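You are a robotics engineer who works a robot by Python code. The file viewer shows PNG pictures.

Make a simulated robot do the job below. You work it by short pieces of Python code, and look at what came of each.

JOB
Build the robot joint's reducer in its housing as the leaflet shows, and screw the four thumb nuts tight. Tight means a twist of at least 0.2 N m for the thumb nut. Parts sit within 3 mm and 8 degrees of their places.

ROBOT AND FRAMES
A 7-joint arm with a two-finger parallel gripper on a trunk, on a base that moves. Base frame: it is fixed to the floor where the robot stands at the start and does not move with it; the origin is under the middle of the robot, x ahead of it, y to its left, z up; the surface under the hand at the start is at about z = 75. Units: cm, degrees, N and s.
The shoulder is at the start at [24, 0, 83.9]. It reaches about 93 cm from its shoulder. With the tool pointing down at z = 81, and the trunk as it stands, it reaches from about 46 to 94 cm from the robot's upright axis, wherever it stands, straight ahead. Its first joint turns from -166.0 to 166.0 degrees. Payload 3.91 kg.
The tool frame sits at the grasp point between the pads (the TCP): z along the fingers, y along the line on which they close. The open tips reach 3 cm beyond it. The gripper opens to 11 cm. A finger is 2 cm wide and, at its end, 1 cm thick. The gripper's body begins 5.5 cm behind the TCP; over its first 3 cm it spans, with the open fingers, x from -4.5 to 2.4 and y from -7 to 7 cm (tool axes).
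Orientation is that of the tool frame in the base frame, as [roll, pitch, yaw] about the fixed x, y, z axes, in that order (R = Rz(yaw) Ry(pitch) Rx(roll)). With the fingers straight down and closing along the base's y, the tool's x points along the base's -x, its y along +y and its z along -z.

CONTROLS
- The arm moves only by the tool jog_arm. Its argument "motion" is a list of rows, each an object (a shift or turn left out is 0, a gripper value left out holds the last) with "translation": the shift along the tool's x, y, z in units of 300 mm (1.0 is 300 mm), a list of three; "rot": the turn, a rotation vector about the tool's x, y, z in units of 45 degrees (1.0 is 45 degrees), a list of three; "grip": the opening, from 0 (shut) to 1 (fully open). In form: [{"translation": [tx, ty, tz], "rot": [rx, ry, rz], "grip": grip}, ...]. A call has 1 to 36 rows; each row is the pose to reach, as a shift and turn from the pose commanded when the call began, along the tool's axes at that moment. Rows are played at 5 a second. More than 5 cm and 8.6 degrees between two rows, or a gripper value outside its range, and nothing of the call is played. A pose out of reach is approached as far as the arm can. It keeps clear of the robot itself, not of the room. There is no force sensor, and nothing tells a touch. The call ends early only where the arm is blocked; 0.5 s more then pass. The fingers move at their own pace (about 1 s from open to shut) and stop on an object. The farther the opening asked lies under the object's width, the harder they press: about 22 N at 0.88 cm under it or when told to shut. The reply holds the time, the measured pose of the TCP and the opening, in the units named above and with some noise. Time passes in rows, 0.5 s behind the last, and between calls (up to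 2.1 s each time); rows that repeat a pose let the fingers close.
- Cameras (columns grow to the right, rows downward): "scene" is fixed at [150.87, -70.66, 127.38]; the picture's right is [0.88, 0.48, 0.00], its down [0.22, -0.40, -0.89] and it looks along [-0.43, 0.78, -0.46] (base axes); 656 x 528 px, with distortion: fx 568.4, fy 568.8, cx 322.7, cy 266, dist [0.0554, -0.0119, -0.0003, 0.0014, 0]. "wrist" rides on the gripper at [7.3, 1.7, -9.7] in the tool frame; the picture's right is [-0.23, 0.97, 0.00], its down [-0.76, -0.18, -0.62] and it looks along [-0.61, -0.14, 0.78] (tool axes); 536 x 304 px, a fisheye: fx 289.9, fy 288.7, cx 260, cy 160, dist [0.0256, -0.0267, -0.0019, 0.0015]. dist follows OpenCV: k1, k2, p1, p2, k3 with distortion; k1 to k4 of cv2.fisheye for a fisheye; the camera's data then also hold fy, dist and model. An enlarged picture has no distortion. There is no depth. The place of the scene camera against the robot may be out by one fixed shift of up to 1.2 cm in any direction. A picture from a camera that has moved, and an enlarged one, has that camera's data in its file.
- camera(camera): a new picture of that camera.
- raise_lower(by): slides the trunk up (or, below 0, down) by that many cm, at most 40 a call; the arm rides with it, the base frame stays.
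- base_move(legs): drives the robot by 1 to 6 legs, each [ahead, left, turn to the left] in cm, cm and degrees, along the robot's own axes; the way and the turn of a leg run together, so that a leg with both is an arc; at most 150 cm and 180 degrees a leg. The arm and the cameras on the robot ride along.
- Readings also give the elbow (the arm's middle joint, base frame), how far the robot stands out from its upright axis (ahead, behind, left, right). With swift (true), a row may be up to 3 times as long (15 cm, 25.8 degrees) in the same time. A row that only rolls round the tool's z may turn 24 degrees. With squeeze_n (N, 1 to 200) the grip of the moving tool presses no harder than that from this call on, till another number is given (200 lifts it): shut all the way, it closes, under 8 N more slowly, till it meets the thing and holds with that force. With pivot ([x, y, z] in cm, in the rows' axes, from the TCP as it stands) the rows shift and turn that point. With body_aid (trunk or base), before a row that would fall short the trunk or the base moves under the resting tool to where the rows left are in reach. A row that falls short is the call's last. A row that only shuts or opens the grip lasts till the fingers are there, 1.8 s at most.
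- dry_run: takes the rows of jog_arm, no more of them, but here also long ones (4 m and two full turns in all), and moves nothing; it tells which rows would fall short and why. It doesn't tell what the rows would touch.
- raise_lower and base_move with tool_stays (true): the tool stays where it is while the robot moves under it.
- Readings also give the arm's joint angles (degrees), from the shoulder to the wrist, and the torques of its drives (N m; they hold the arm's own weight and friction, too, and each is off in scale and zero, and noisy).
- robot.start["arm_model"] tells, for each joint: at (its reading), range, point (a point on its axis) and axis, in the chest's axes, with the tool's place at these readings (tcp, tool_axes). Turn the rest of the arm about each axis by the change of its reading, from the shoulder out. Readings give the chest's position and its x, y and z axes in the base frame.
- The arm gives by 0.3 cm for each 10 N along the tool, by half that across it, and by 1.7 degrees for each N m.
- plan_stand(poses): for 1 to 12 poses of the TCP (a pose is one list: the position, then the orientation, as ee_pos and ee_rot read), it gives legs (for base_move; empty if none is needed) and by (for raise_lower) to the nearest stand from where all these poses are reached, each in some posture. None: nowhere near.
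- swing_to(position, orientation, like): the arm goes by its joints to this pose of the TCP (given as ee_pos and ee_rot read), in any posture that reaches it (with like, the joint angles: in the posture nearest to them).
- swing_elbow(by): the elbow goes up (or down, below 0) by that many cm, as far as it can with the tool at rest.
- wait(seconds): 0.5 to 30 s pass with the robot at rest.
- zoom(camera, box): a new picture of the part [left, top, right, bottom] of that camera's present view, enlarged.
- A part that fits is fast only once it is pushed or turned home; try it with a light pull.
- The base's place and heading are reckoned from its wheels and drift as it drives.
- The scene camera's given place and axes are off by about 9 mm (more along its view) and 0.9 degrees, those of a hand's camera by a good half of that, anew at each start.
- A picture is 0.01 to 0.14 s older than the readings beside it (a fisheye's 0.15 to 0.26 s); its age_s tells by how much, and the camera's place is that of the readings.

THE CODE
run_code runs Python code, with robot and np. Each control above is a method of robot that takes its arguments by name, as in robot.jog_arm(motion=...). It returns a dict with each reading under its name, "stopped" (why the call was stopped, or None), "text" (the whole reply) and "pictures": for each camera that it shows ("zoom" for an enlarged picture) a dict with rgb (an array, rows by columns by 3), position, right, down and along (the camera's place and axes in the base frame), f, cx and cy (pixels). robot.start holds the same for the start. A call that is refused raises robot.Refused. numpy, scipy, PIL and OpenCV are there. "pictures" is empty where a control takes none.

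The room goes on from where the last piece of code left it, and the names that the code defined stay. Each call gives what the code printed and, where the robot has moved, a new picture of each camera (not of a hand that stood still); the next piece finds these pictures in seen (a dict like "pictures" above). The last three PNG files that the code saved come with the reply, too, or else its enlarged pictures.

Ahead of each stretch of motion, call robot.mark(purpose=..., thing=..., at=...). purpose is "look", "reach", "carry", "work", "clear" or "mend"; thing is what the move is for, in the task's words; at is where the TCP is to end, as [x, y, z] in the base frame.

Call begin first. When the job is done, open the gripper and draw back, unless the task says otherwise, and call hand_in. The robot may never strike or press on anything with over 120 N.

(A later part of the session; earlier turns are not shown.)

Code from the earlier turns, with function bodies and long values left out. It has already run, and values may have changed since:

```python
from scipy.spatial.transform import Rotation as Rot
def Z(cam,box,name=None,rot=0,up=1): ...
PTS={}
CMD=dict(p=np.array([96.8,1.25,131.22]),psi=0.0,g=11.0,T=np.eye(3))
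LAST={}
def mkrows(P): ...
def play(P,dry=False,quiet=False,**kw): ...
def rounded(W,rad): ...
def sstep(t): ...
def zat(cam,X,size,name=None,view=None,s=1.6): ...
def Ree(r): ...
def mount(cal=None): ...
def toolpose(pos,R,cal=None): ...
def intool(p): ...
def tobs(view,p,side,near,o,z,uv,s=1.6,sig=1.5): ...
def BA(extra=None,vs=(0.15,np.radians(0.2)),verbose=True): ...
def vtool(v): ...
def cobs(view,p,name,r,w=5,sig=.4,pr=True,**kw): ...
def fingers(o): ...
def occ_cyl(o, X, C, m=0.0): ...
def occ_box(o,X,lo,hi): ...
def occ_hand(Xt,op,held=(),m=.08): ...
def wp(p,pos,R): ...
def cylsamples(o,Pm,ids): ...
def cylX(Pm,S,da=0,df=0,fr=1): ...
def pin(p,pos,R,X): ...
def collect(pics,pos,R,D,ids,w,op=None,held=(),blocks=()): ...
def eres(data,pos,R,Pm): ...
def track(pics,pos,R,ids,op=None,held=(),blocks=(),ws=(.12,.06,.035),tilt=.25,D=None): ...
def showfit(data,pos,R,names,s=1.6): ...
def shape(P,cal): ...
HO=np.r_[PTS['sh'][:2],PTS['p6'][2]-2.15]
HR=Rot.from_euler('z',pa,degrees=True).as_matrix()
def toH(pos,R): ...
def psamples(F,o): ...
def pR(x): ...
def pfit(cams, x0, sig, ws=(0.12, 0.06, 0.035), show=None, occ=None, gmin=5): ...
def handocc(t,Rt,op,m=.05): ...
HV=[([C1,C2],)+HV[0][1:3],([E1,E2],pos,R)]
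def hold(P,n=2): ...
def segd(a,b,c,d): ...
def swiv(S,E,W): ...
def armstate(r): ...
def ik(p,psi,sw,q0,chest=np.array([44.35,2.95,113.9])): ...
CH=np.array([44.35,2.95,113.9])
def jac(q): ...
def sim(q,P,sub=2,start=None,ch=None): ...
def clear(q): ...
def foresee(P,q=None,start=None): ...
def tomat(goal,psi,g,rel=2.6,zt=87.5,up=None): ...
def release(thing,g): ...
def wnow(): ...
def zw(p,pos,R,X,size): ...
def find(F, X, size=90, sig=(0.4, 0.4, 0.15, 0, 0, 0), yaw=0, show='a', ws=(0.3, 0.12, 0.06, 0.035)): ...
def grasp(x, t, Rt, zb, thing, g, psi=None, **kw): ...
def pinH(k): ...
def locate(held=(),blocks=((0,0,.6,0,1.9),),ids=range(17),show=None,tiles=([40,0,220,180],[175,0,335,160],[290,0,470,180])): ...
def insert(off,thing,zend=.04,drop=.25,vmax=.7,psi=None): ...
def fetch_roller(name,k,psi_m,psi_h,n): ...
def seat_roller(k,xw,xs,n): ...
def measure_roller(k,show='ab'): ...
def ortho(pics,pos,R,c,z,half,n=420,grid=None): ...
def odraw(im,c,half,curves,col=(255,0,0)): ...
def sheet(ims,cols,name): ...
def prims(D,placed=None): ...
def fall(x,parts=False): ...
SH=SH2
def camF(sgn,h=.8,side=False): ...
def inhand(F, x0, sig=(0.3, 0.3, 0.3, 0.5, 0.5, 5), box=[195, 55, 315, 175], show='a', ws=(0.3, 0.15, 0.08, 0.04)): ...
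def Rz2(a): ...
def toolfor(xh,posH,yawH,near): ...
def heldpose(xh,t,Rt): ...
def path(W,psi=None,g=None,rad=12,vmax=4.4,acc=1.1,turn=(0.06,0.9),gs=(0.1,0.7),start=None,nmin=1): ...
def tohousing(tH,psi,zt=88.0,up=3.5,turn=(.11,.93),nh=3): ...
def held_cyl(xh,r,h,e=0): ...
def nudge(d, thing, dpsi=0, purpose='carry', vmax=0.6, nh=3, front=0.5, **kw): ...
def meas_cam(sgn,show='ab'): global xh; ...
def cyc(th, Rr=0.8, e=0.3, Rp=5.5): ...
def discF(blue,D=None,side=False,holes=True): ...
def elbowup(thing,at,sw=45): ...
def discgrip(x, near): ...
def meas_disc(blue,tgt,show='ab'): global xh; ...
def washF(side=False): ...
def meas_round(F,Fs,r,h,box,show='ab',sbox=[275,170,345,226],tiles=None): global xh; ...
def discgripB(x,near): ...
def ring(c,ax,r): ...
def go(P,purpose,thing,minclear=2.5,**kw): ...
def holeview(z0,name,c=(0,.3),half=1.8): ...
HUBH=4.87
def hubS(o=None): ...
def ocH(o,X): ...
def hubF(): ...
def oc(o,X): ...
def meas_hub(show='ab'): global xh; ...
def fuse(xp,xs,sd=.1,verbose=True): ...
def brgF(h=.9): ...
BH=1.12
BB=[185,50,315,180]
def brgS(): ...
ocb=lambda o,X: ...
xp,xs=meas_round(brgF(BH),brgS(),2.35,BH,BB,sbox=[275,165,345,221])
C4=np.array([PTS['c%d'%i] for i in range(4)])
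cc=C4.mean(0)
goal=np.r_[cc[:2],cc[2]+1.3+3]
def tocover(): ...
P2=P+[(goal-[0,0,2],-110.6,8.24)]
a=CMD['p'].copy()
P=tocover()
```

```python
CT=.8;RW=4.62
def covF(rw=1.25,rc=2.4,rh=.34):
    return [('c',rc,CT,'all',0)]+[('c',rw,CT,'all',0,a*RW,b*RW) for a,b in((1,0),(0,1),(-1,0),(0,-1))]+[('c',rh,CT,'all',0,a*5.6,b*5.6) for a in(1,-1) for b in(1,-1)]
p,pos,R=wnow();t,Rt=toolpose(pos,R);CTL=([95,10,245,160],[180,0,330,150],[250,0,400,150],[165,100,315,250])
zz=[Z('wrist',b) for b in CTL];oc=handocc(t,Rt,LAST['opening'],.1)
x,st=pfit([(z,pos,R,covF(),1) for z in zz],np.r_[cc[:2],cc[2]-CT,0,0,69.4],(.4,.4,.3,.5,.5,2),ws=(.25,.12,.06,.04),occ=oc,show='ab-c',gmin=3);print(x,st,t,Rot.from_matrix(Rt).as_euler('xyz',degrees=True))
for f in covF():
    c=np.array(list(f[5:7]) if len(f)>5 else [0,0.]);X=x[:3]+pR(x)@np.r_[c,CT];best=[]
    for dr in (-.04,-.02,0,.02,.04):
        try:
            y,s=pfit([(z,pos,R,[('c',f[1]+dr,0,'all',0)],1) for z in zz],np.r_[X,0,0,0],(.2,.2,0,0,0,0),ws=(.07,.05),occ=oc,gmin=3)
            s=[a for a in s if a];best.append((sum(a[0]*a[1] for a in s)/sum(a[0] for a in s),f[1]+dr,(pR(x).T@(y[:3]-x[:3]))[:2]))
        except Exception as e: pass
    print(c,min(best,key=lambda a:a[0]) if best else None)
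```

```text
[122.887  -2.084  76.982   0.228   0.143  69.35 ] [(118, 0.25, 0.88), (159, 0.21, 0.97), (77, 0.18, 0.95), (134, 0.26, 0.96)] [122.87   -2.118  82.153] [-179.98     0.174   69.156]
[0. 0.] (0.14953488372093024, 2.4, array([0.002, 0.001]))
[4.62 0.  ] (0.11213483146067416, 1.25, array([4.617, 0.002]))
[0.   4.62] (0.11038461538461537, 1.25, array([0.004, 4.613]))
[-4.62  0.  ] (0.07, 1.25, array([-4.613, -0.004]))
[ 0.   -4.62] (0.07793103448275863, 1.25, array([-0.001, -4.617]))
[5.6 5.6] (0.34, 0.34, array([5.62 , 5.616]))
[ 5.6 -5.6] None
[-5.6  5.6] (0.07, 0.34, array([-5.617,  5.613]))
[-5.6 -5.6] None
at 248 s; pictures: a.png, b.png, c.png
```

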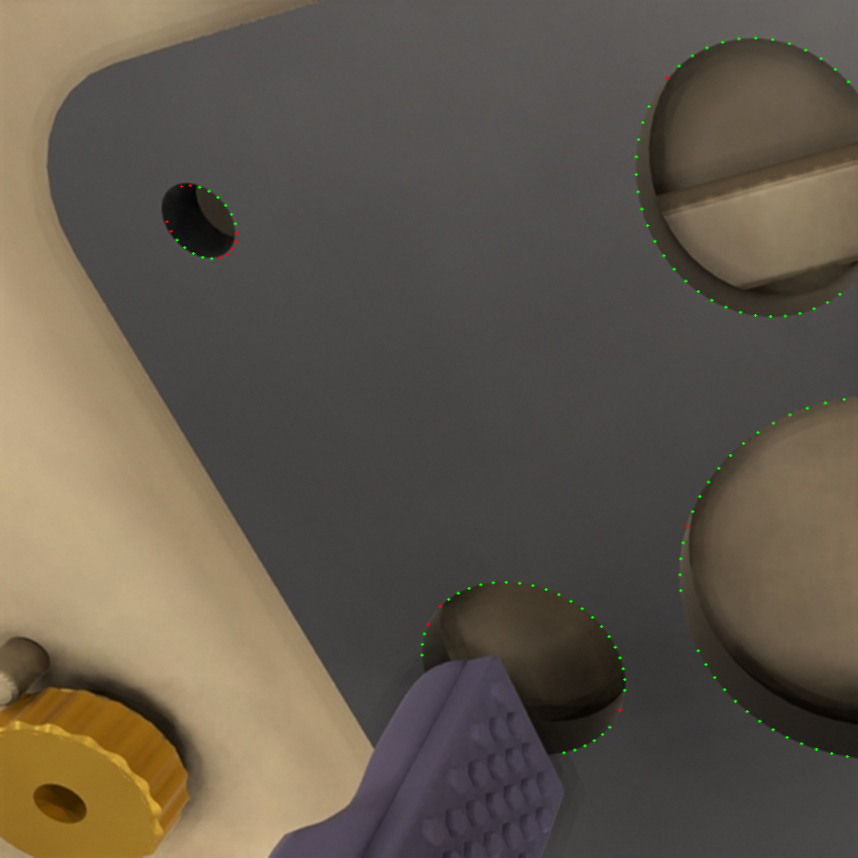

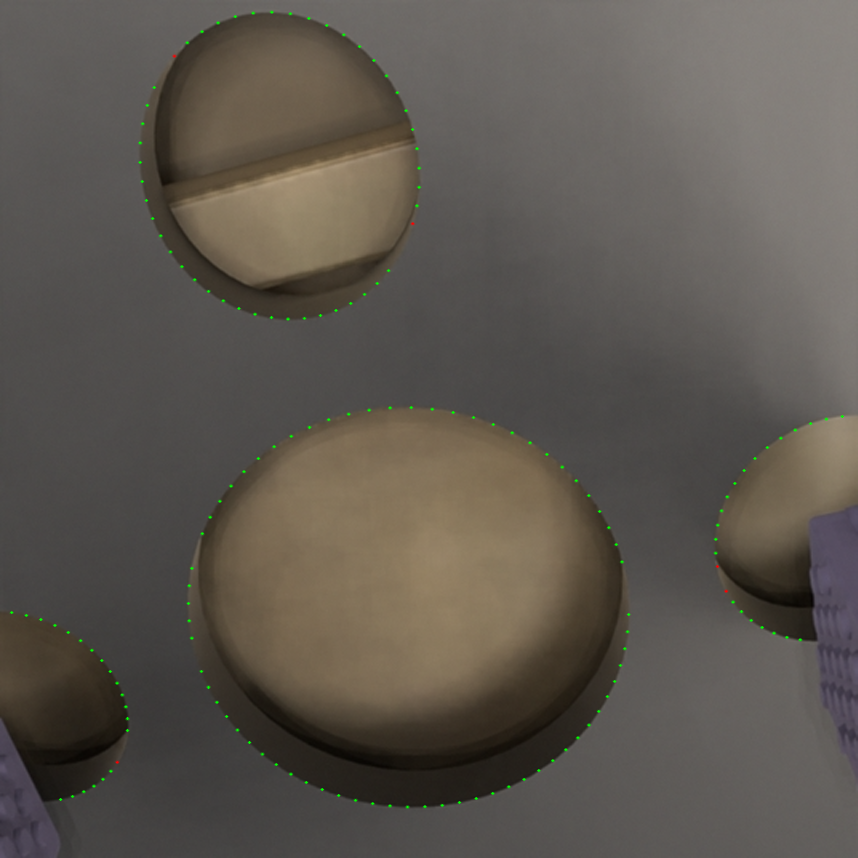

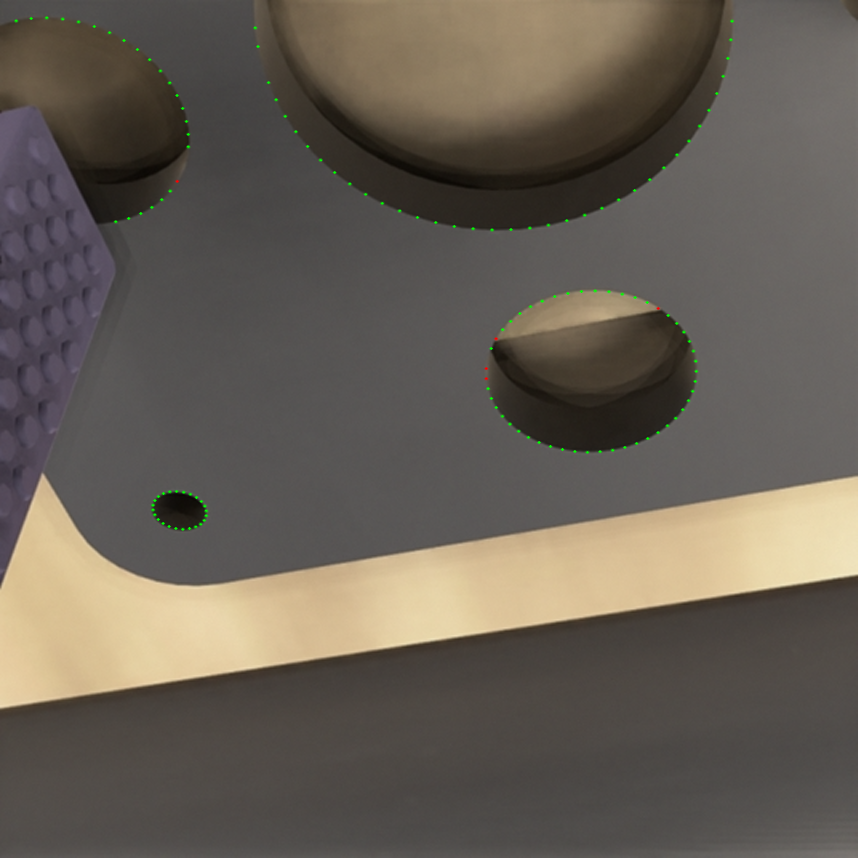

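```python
RW=4.6
x,st=pfit([(z,pos,R,covF(),1) for z in zz],x,(.4,.4,.3,.5,.5,2),ws=(.06,.04),occ=oc,gmin=3);print(x,st)
d=x[:3]-(t+Rt@[0,0,3.12]);print(d)
a=CMD['p'].copy();goal=a+d;n=6;u=sstep(np.arange(1,n+1)/n)*.5+.5*np.arange(1,n+1)/n;w=np.clip(np.arange(1,n+1)/2,0,1)
P=[(a+d*[b,b,k],CMD['psi']+.15*b,CMD['g']) for k,b in zip(u,w)];go(hold(P,2),'reach','cover')
p,pos,R=wnow();t,Rt=toolpose(pos,R);zz=[Z('wrist',b) for b in CTL];oc=handocc(t,Rt,LAST['opening'],.1)
x1,st=pfit([(z,pos,R,covF(),1) for z in zz],x,(.4,.4,.3,.5,.5,2),ws=(.25,.12,.06,.04),occ=oc,show='a-b-',gmin=3);print(x1,st,'in tool',Rt.T@(x1[:3]-t),Rot.from_matrix(Rt).as_euler('xyz',degrees=True))
Z('scene',[320,290,430,375],'c',0,1.6);
```

```text
[122.901  -2.066  77.023   0.237   0.117  69.346] [(119, 0.23, 0.97), (156, 0.17, 0.97), (75, 0.17, 0.97), (131, 0.16, 0.98)]
[ 0.036  0.061 -2.01 ]
t 250.1 rows 8 stopped None cmd [122.823  -2.113  80.122] -110.45 ee [122.96, -2.08, 80.2] [-179.9, 0.2, 69.7] open 8.17
   q [21.4, 82.8, -110.3, 36.0, -77.8, 72.4, -55.7] elbow [88.51, -7.03, 110.92] tq [1.21, 22.23, 4.66, -1.53, 0.01, -0.1, 0.04] chest [44.14, 2.83, 116.6]
   clear 4.1 foreseen (np.float64(4.1), np.float64(4.1), 73)
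[122.94   -2.106  76.988   0.209   0.125  69.344] [(110, 0.26, 0.99), (122, 0.21, 0.96), (60, 0.21, 0.95), (86, 0.2, 0.88)] in tool [-0.022 -0.031  3.17 ] [179.959   0.223  69.627]
at 250 s; pictures: scene, wrist, a.png, b.png, c.png
```

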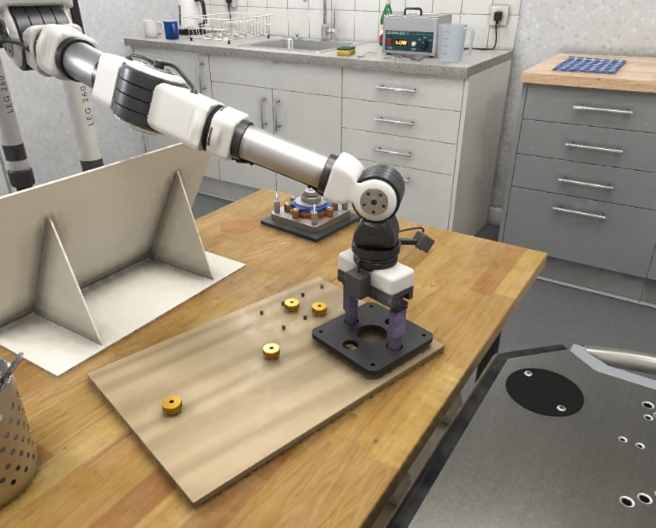

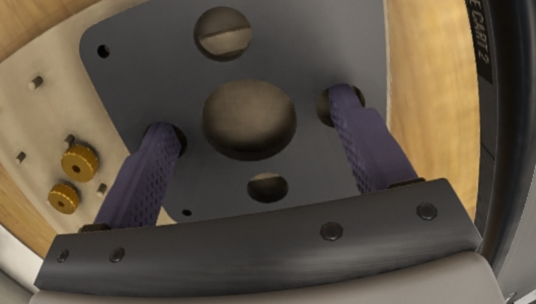

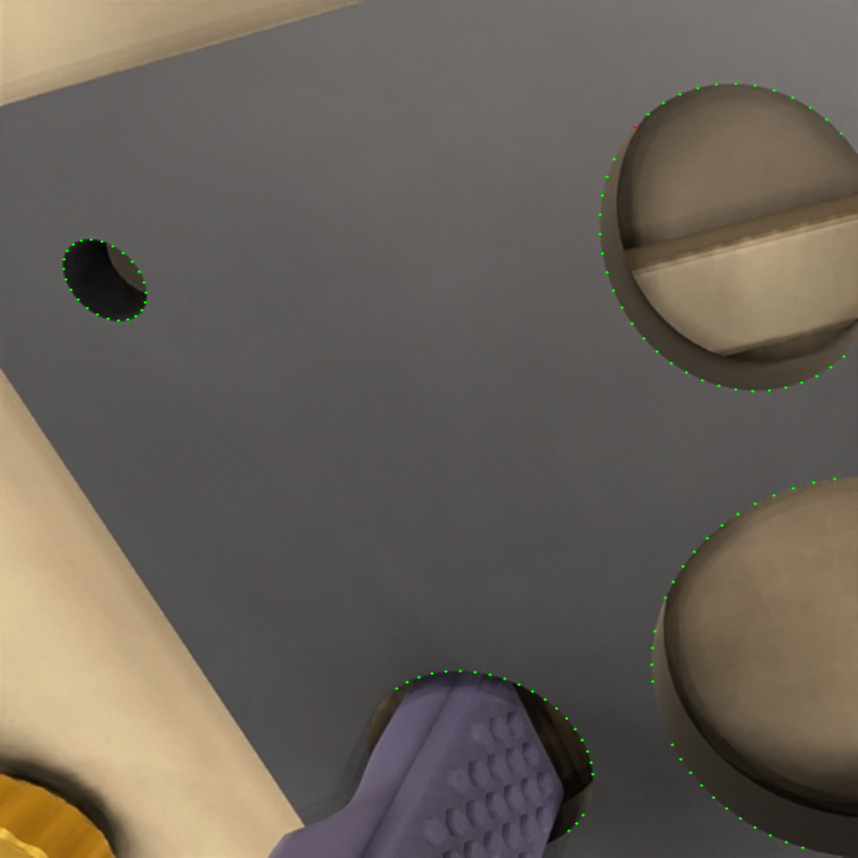

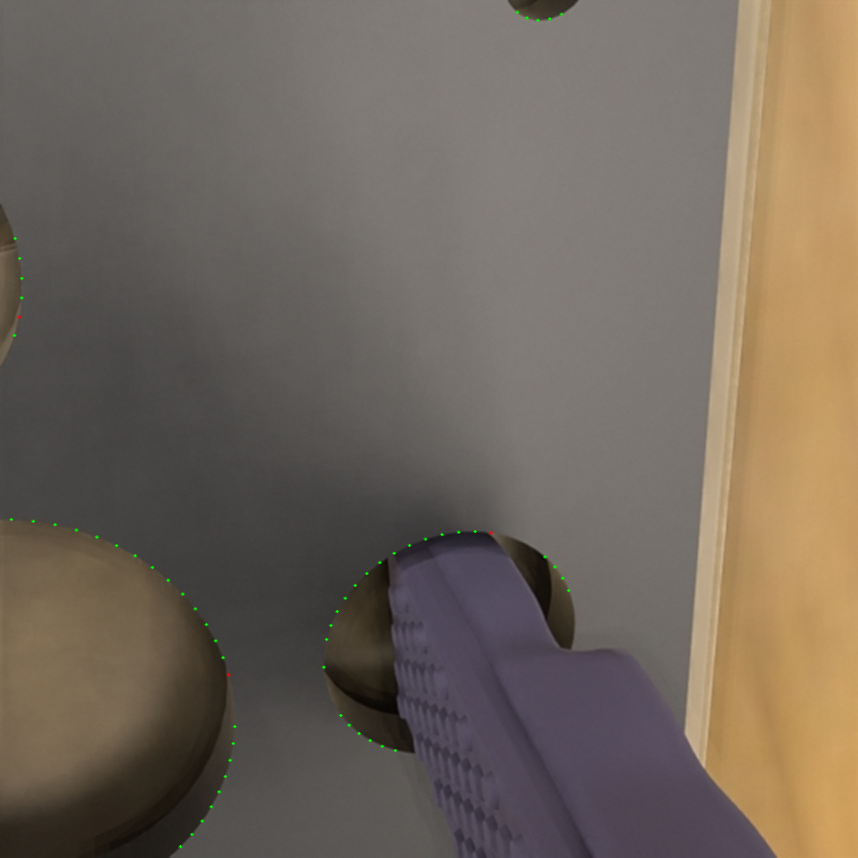

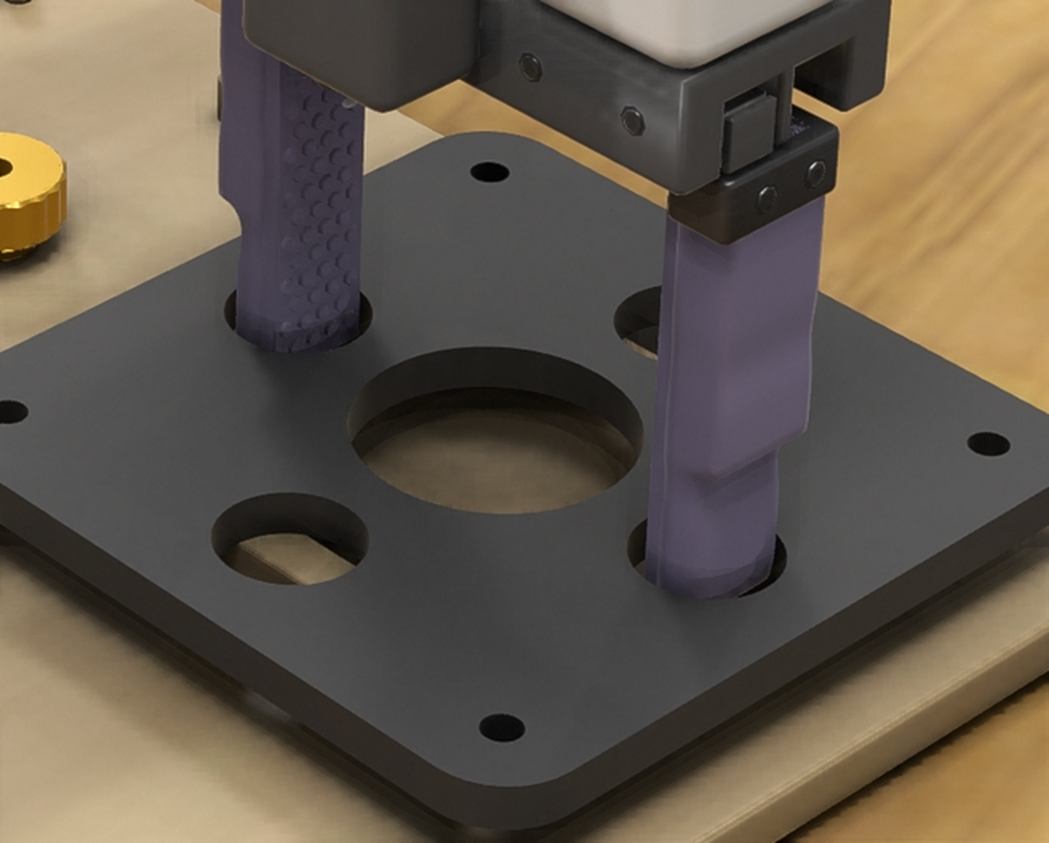

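```python
g=CMD['p']-[0,0,.1]
go([(g,CMD['psi'],CMD['g']),(g,CMD['psi'],6.5),(g,CMD['psi'],6.5)],'reach','cover')
def cover_in_hand(x0,show=None):
    c,Rm=mount();U=np.diag([1.,-1,-1]);zz=[Z('wrist',b) for b in CTL]
    x,st=pfit([(z,U@c,Rm@U,covF(),1) for z in zz],x0,(.3,.3,.3,2,2,2),occ=handocc(np.zeros(3),U,LAST['opening'],.1),show=show,ws=(.15,.1,.06,.04),gmin=3);print('  in hand',x,st);return x
xh=cover_in_hand(np.array([0,0,-3.07,0,0,0]),'a-b-')
```

```text
t 251.2 rows 3 stopped None cmd [122.823  -2.113  80.022] -110.45 ee [122.92, -2.1, 80.16] [-179.9, 0.2, 69.7] open 7.61
   q [21.3, 82.7, -110.3, 35.8, -77.7, 72.4, -55.8] elbow [88.84, -6.77, 110.98] tq [0.61, 22.4, 5.42, -1.67, 0.0, 0.1, 0.06] chest [44.14, 2.83, 116.6]
   clear 4.0 foreseen (np.float64(4.0), np.float64(4.0), 73)
  in hand [-0.012  0.012 -3.067  0.192 -0.361 -0.263] [(114, 0.27, 0.96), (117, 0.21, 0.96), (62, 0.2, 0.94), (85, 0.21, 0.93)]
at 251 s; pictures: scene, wrist, a.png, b.png
```

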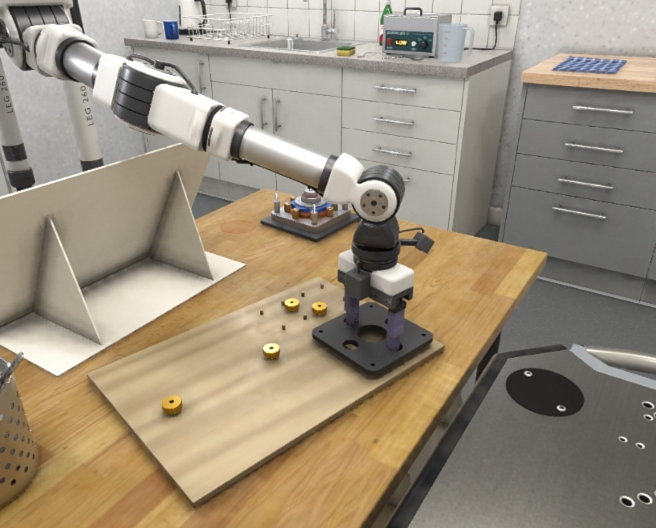

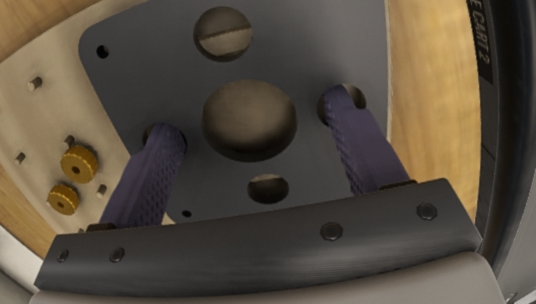

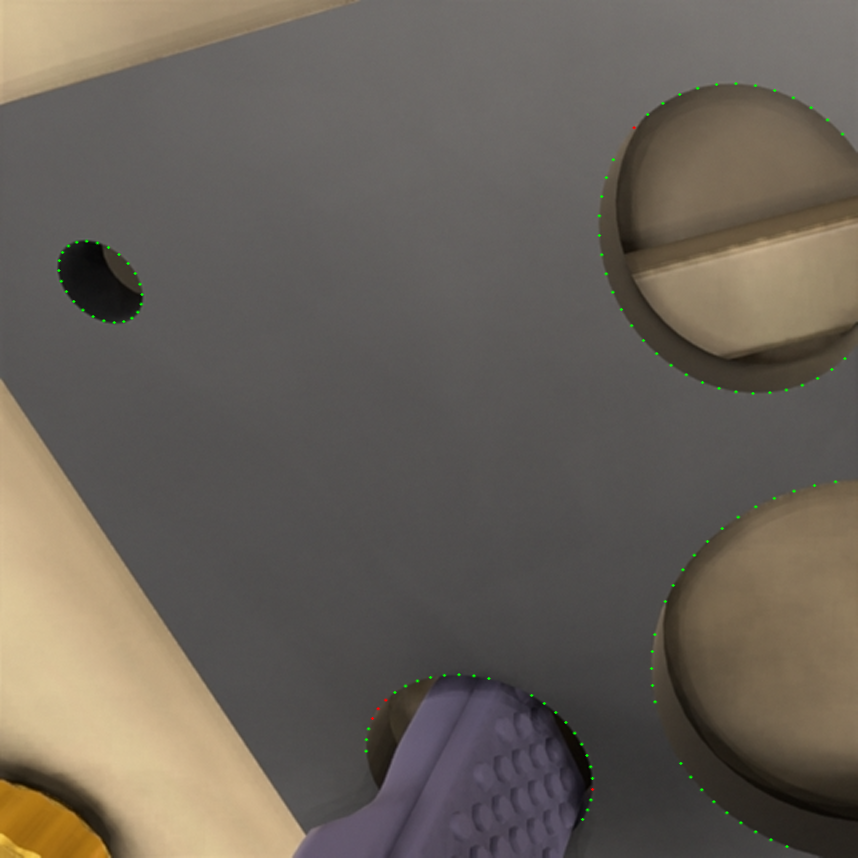

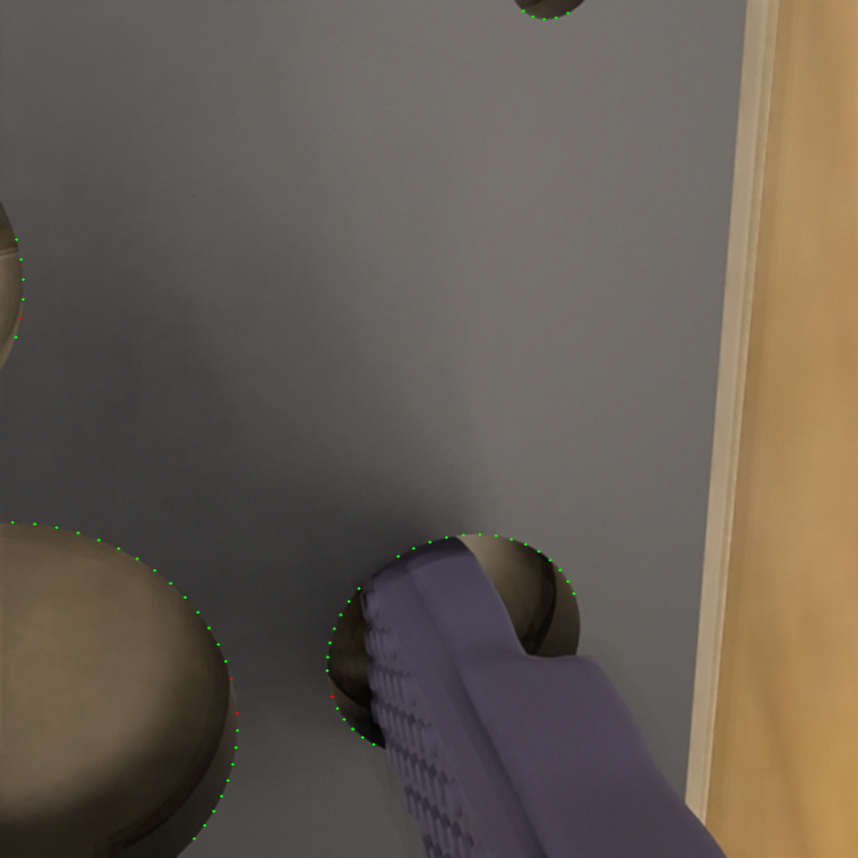

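```python
tH,psi=toolfor(xh,[0,0,5.15],90,-100);print(tH,psi)
a=CMD['p'].copy();goal=HO+HR@tH-np.array([.18,.06,-.05])
P=hold(path([np.r_[a[:2],87.5],np.r_[goal[:2],90],goal],psi=psi,rad=[4,2.6],vmax=3.6,acc=.6,turn=(.15,.8)),3);print(len(P),foresee(P))
go(P,'carry','cover')
xh=cover_in_hand(xh,'-a--')
Z('scene',[265,165,355,237],'b',0,1.6);
```

```text
[0.011 0.012 8.217] -100.5586675423726
26 (np.float64(4.2), np.float64(9.7), 71, array([   4.,   97., -111.,  103.,  -87.,   68.,   17.]))
t 256.5 rows 26 stopped None cmd [89.692 37.439 86.138] -100.56 ee [89.78, 37.24, 86.12] [-179.6, 0.0, 79.6] open 7.6
   q [4.4, 96.7, -110.3, 102.6, -87.3, 68.6, 17.0] elbow [90.27, 3.45, 119.59] tq [0.83, 16.88, 9.11, 0.11, 0.1, 0.04, 0.07] chest [44.15, 2.84, 116.6]
   clear 9.5 foreseen (np.float64(4.2), np.float64(9.7), 71)
  in hand [-0.008  0.007 -3.065  0.115 -0.369 -0.232] [(109, 0.26, 0.96), (113, 0.2, 0.94), (54, 0.25, 0.94), (83, 0.14, 0.94)]
at 257 s; pictures: scene, wrist, a.png, b.png
```

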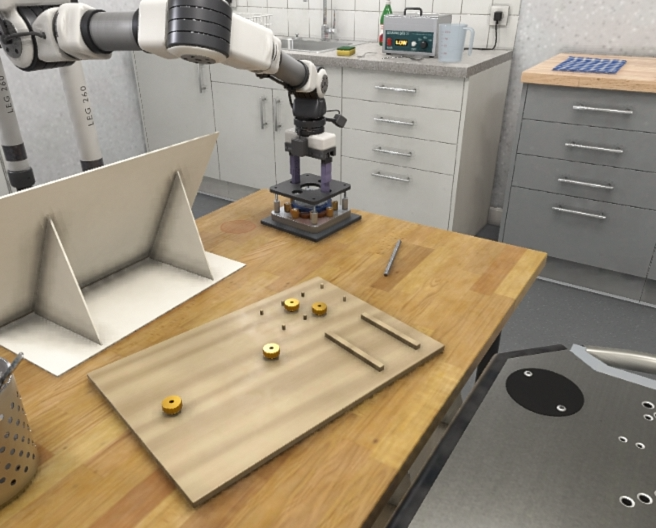

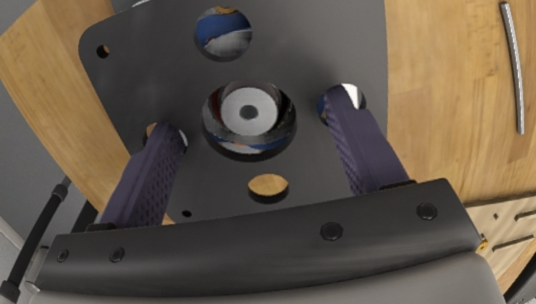

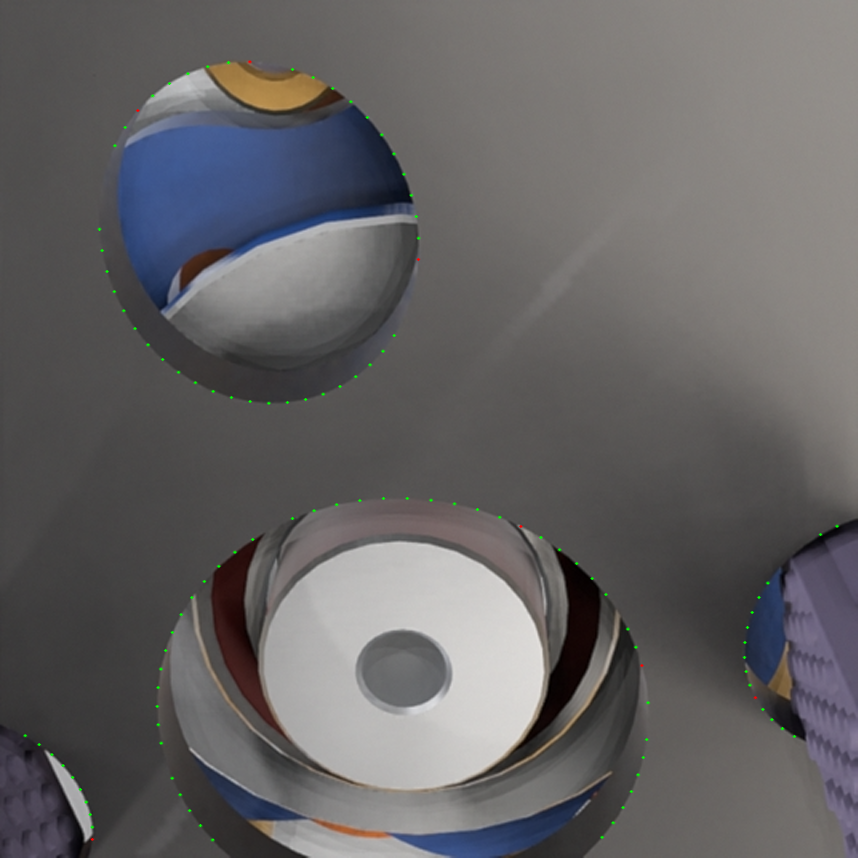

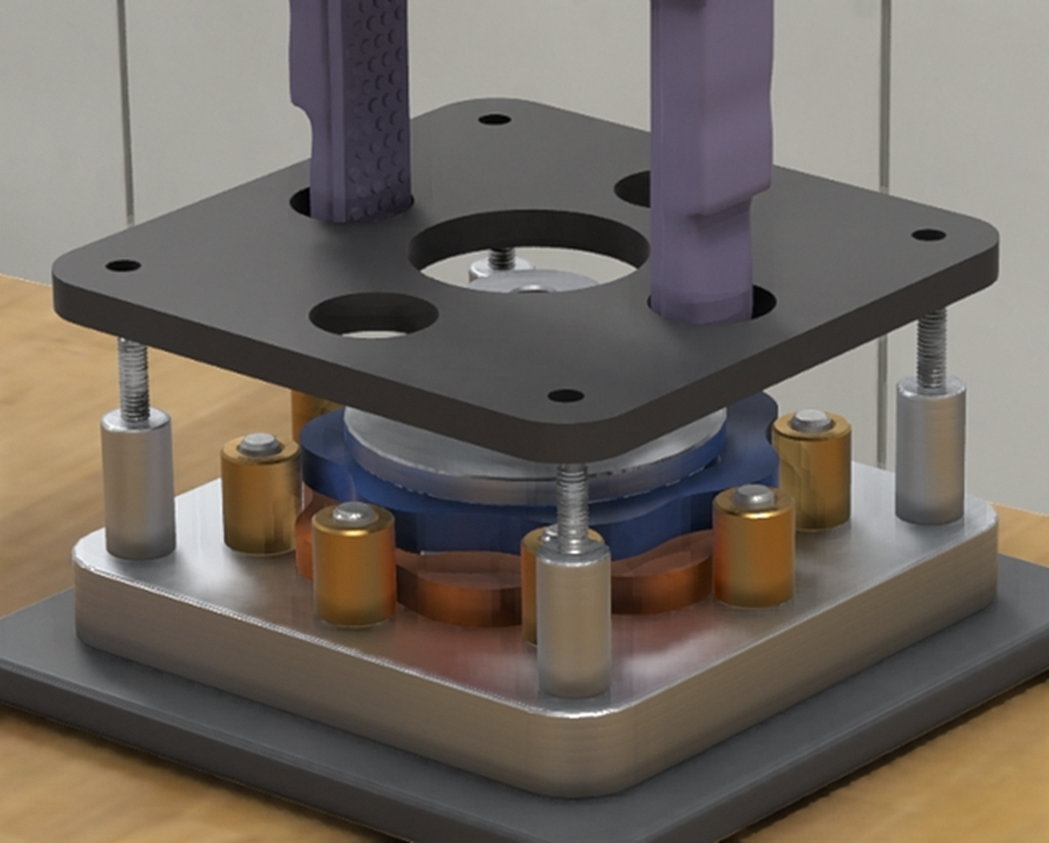

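```python
HUBC=np.array([.012,.008,.136])
def meas_cover(show='ab'):
    global xh
    xh=cover_in_hand(xh)
    c,Rm=mount();U=np.diag([1.,-1,-1]);p,pos,R=wnow();pos,R=toH(pos,R);t,Rt=toolpose(pos,R);x0=heldpose(xh,t,Rt);print('by readings',x0)
    # the hub, seen through the cover's holes, in the cover's frame
    Rc=pR(xh);cam=Rc.T@(U@c-xh[:3]);Rcam=(Rm@U)@Rc
    def occw(o,X):
        m=np.zeros(len(X),bool)
        for z in (0,CT):
            s=(z-o[2])/(X[:,2]-o[2]);Y=o+s[:,None]*(X-o);op=np.hypot(Y[:,0],Y[:,1])<2.33
            op|=np.hypot(Y[:,0]-RW,Y[:,1])<1.18;m|=(X[:,2]<z)&~op
        return m|(occ_cyl(o,X,(h0[0],h0[1],1.55,h0[2],h0[2]+HUBH))&(X[:,2]<h0[2]+HUBH-.3))
    h0=pR(x0).T@(HUBC-x0[:3]);Fw=[('c',1.435,HUBH,'near',0),('c',1.47,HUBH-.03,'far',0),('c',.48,HUBH,'all',0),('c',2.125,3.72-.136,'all',0)]
    zq=Z('wrist',[185,50,315,180])
    hh,s1=pfit([(zq,cam,Rcam,Fw,1)],np.r_[h0,0,0,0],(.3,.3,.1,0,0,0),occ=occw,show=show[0],ws=(.25,.12,.06,.04),gmin=3)
    xw=x0.copy();xw[:3]=HUBC-pR(x0)@hh[:3];print('cover in H, by wrist',xw,s1)
    zs=[Z('scene',b) for b in ([265,165,325,213],[295,165,355,213])];hoc=handocc(t,Rt,LAST['opening'],.2)
    def occs(o,X): return hoc(o,X)|occ_cyl(o,X,(0,0,1.6,0,5.0))&(X[:,2]<5)
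    xs,s2=pfit([(z,*SH,covF(),1) for z in zs],xw,(.06,.06,.06,.4,.4,1),occ=occs,show=[show[1],'-'],ws=(.2,.1,.06,.04),gmin=3);print('by scene',xs,s2,'minus wrist',SH[1][:2]@(xs[:3]-xw[:3]))
    HV.append((None,pos,R));xw2=xw.copy();f=fuse(xw2+[0,0,-1.5,0,0,0],xs+[0,0,-1.5,0,0,0],verbose=False)+[0,0,1.5];print('fused',f);HV.pop()
    return f,xs
f,xs=meas_cover()
```

```text
in hand [-0.008  0.007 -3.065  0.115 -0.371 -0.233] [(110, 0.26, 0.95), (114, 0.21, 0.94), (54, 0.27, 0.93), (82, 0.13, 0.95)]
by readings [-0.139 -0.198  5.179  0.323  0.413 89.921]
cover in H, by wrist [ 0.035 -0.178  5.092  0.323  0.413 89.921] [(100, 0.54, 0.75)]
by scene [-0.037 -0.094  5.095  0.194  0.36  89.967] [(212, 0.17, 0.98), (204, 0.21, 0.98)] minus wrist [-0.003 -0.054]
fused [ 0.033 -0.166  5.124]
at 257 s; pictures: a.png, b.png
```

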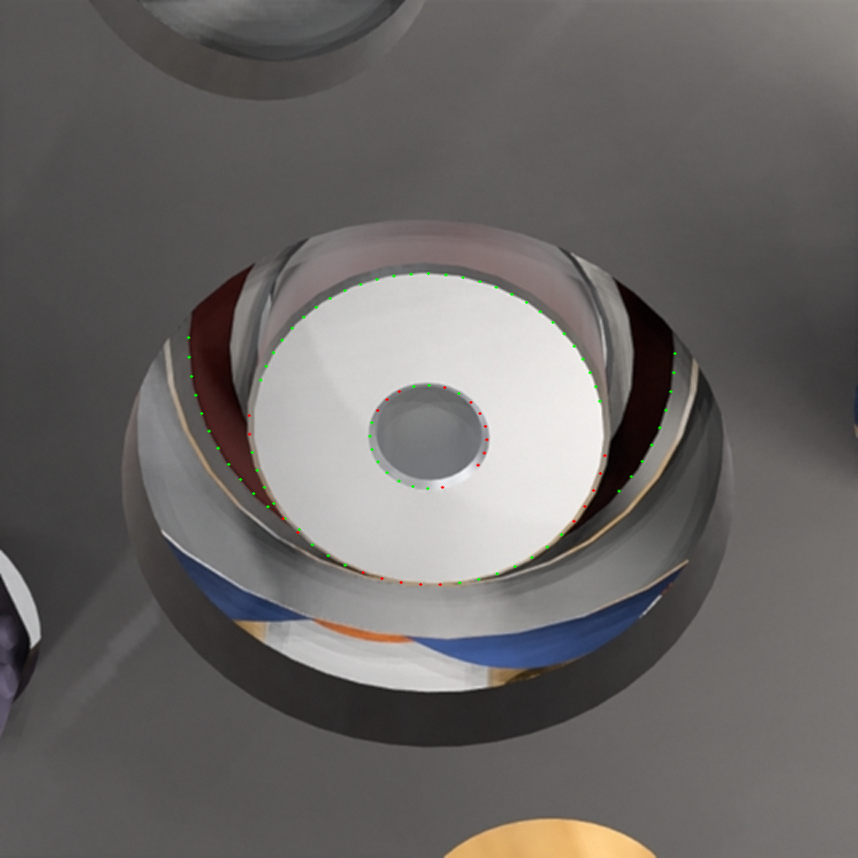

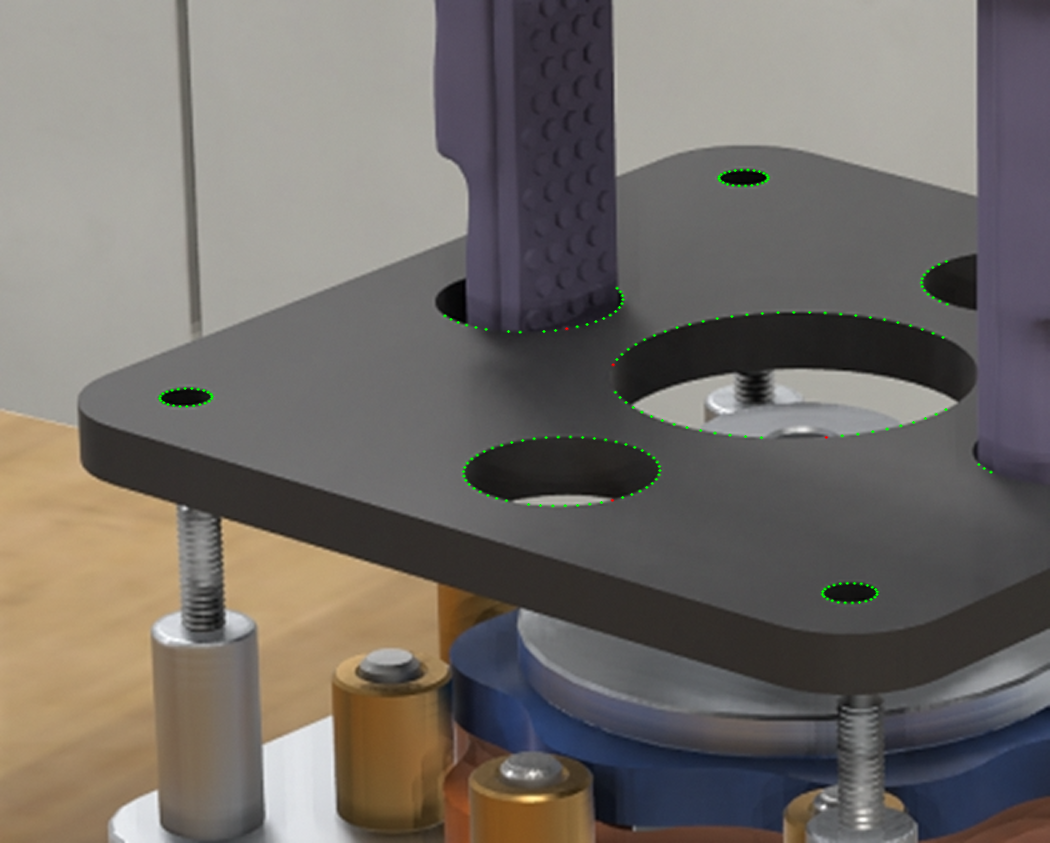

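```python
nudge([-.025,.14,-.42],'cover',vmax=.2,front=.6)
f,xs=meas_cover('-b')
```

```text
t 258.0 rows 7 stopped None cmd [89.694 37.581 85.718] -100.56 ee [89.85, 37.5, 85.81] [-179.7, -0.1, 79.5] open 7.6
   q [3.9, 96.2, -110.6, 102.1, -87.6, 68.4, 17.1] elbow [90.54, 3.45, 119.2] tq [0.79, 16.77, 9.51, -0.21, -0.02, 0.02, 0.04] chest [44.15, 2.84, 116.6]
   clear 9.3 foreseen (np.float64(9.4), np.float64(9.4), 72)
  in hand [-0.009  0.007 -3.066  0.112 -0.356 -0.239] [(112, 0.24, 0.94), (115, 0.2, 0.89), (51, 0.23, 0.92), (83, 0.14, 0.92)]
by readings [-0.147 -0.026  4.654  0.351  0.445 89.918]
cover in H, by wrist [ 0.007  0.065  4.744  0.351  0.445 89.918] [(101, 0.42, 0.72)]
by scene [-0.061  0.107  4.689  0.184  0.347 89.967] [(215, 0.17, 0.98), (208, 0.19, 0.98)] minus wrist [-0.026  0.014]
fused [-0.002  0.047  4.718]
at 258 s; pictures: scene, wrist, b.png
```

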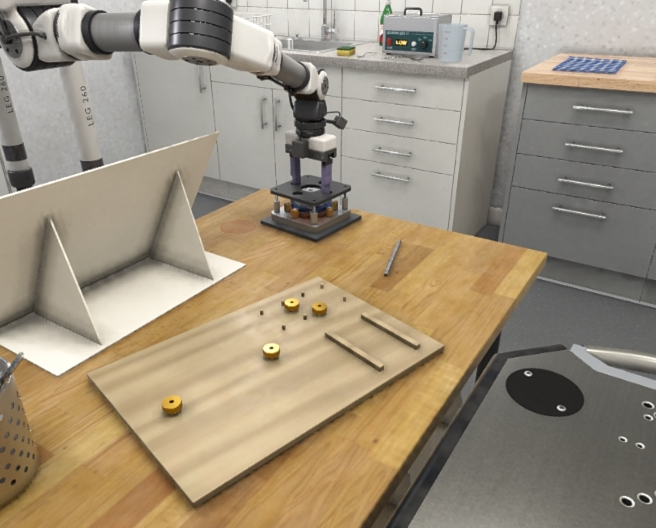

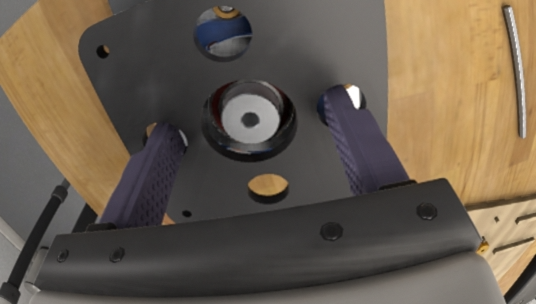

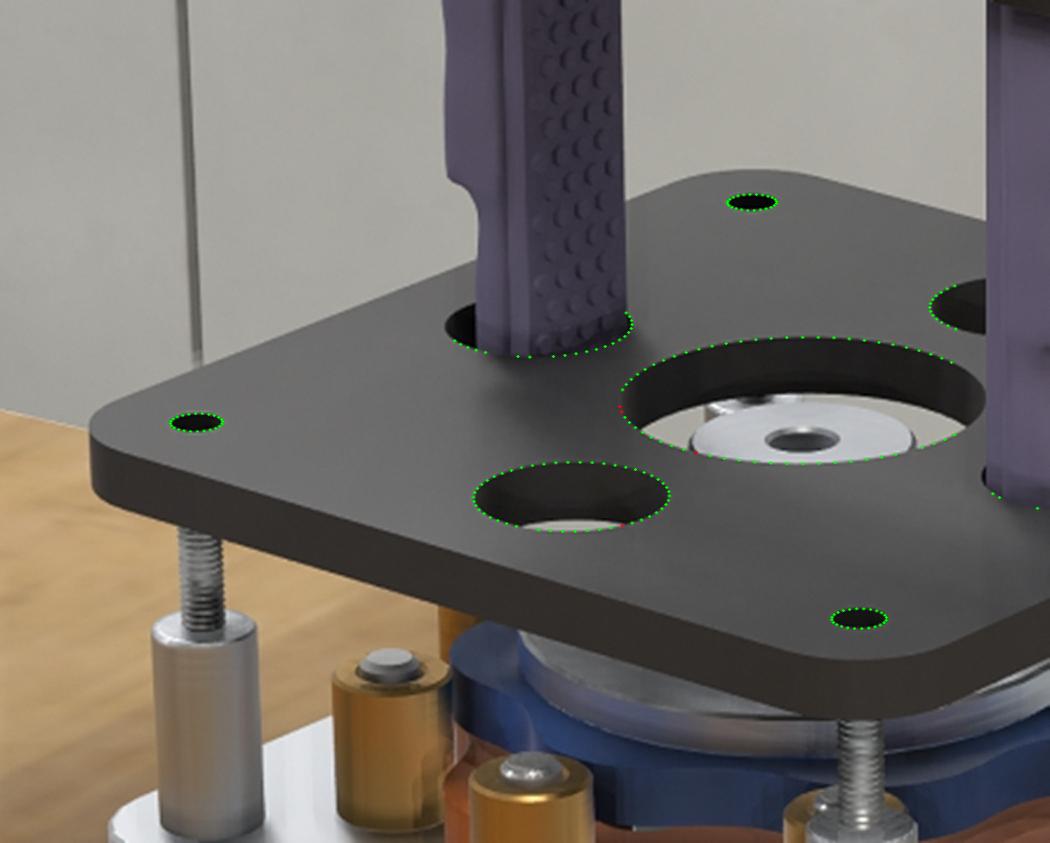

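```python
nudge([0,-.025,-.65],'cover',vmax=.17,front=.4)
f,xs=meas_cover('-b')
```

```text
t 259.7 rows 8 stopped None cmd [89.689 37.556 85.068] -100.56 ee [89.81, 37.48, 85.03] [180.0, -0.2, 79.4] open 7.6
   q [3.7, 95.9, -111.3, 102.1, -88.6, 67.8, 17.5] elbow [90.32, 3.76, 119.09] tq [1.09, 16.08, 9.22, 0.09, -0.01, -0.04, -0.02] chest [44.15, 2.84, 116.6]
   clear 9.0 foreseen (np.float64(9.0), np.float64(9.0), 72)
  in hand [-0.008  0.008 -3.065  0.132 -0.368 -0.246] [(111, 0.25, 0.95), (112, 0.24, 0.92), (55, 0.25, 0.91), (81, 0.14, 0.9)]
by readings [-0.062 -0.017  4.103  0.521  0.119 89.857]
cover in H, by wrist [-0.048 -0.209  3.783  0.521  0.119 89.857] [(77, 0.45, 0.68)]
by scene [-0.322 -0.214  3.779  1.403  0.062 90.309] [(32, 0.58, 0.69), (31, 0.56, 0.81)] minus wrist [-0.216 -0.074]
fused [-0.138 -0.284  3.776]
at 260 s; pictures: scene, wrist, b.png
```

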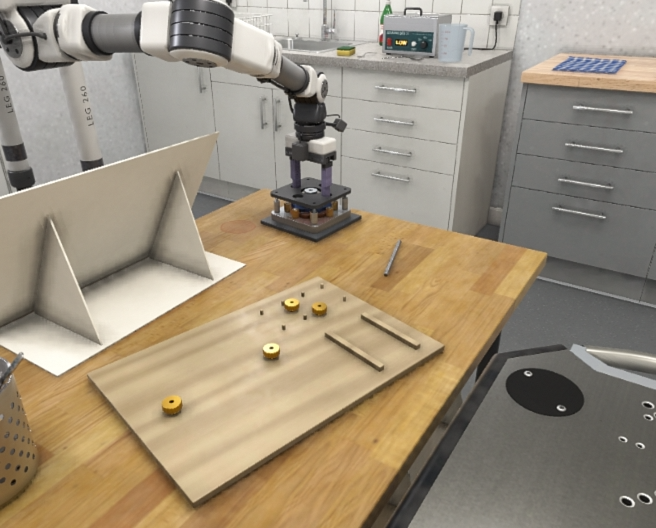

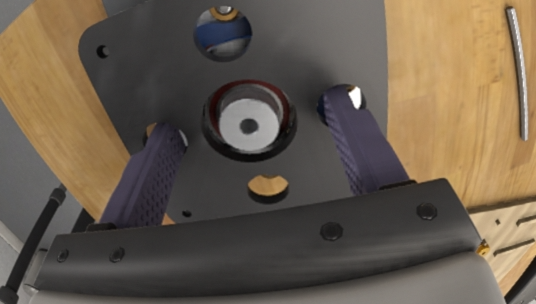

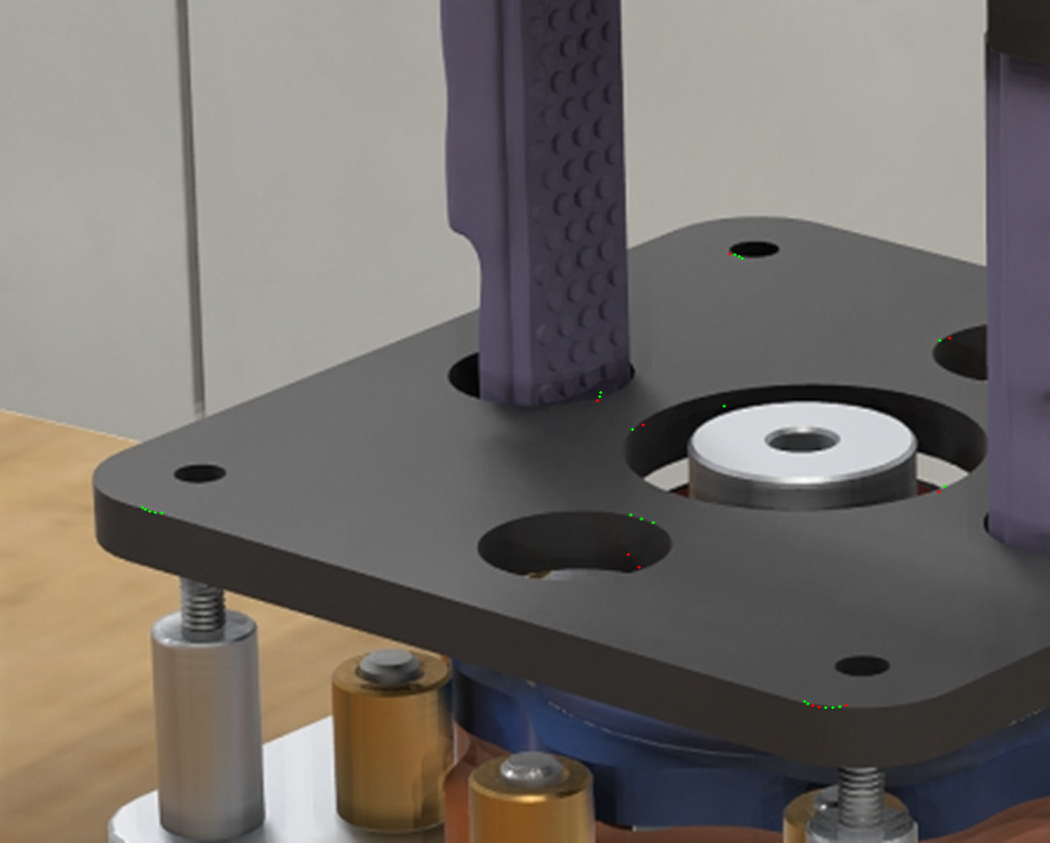

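```python
nudge([-.01,0,-1.35],'cover',vmax=.22,front=.4)
xh=cover_in_hand(xh)
def cover_scene(z,show='b'):
    p,pos,R=wnow();pos,R=toH(pos,R);t,Rt=toolpose(pos,R);hoc=handocc(t,Rt,LAST['opening'],.3)
    zs=[Z('scene',b) for b in ([265,175,325,223],[295,175,355,223])]
    xs,s2=pfit([(q,*SH,covF(),1) for q in zs],np.array([0,0,z,0,0,90.]),(.03,.03,.2,.6,.6,1),occ=lambda o,X:hoc(o,X)|occ_cyl(o,X,(0,0,2.4,0,3.75))|occ_cyl(o,X,(0,0,1.55,0,5.05)),show=[show,'-'],ws=(.2,.1,.06,.04),gmin=3);print('by scene',xs,s2);return xs
cover_scene(2.7);Z('scene',[265,165,355,237],'a',0,1.6);
```

```text
t 262.0 rows 11 stopped None cmd [89.679 37.558 83.718] -100.56 ee [89.87, 37.48, 83.72] [180.0, -0.2, 79.4] open 7.6
   q [3.3, 94.8, -112.3, 101.4, -89.6, 67.0, 17.5] elbow [90.5, 4.08, 118.17] tq [0.65, 17.1, 9.56, -0.06, 0.01, -0.04, 0.05] chest [44.15, 2.84, 116.6]
   clear 8.2 foreseen (np.float64(8.2), np.float64(8.2), 72)
  in hand [-0.01   0.008 -3.059  0.172 -0.263 -0.243] [(91, 0.26, 0.85), (104, 0.26, 0.92), (52, 0.34, 0.92), (55, 0.35, 0.75)]
by scene [-0.001  0.112  2.767  0.258 -0.057 89.952] [(176, 0.28, 0.88), (172, 0.35, 0.92)]
at 262 s; pictures: scene, wrist, b.png, a.png
```

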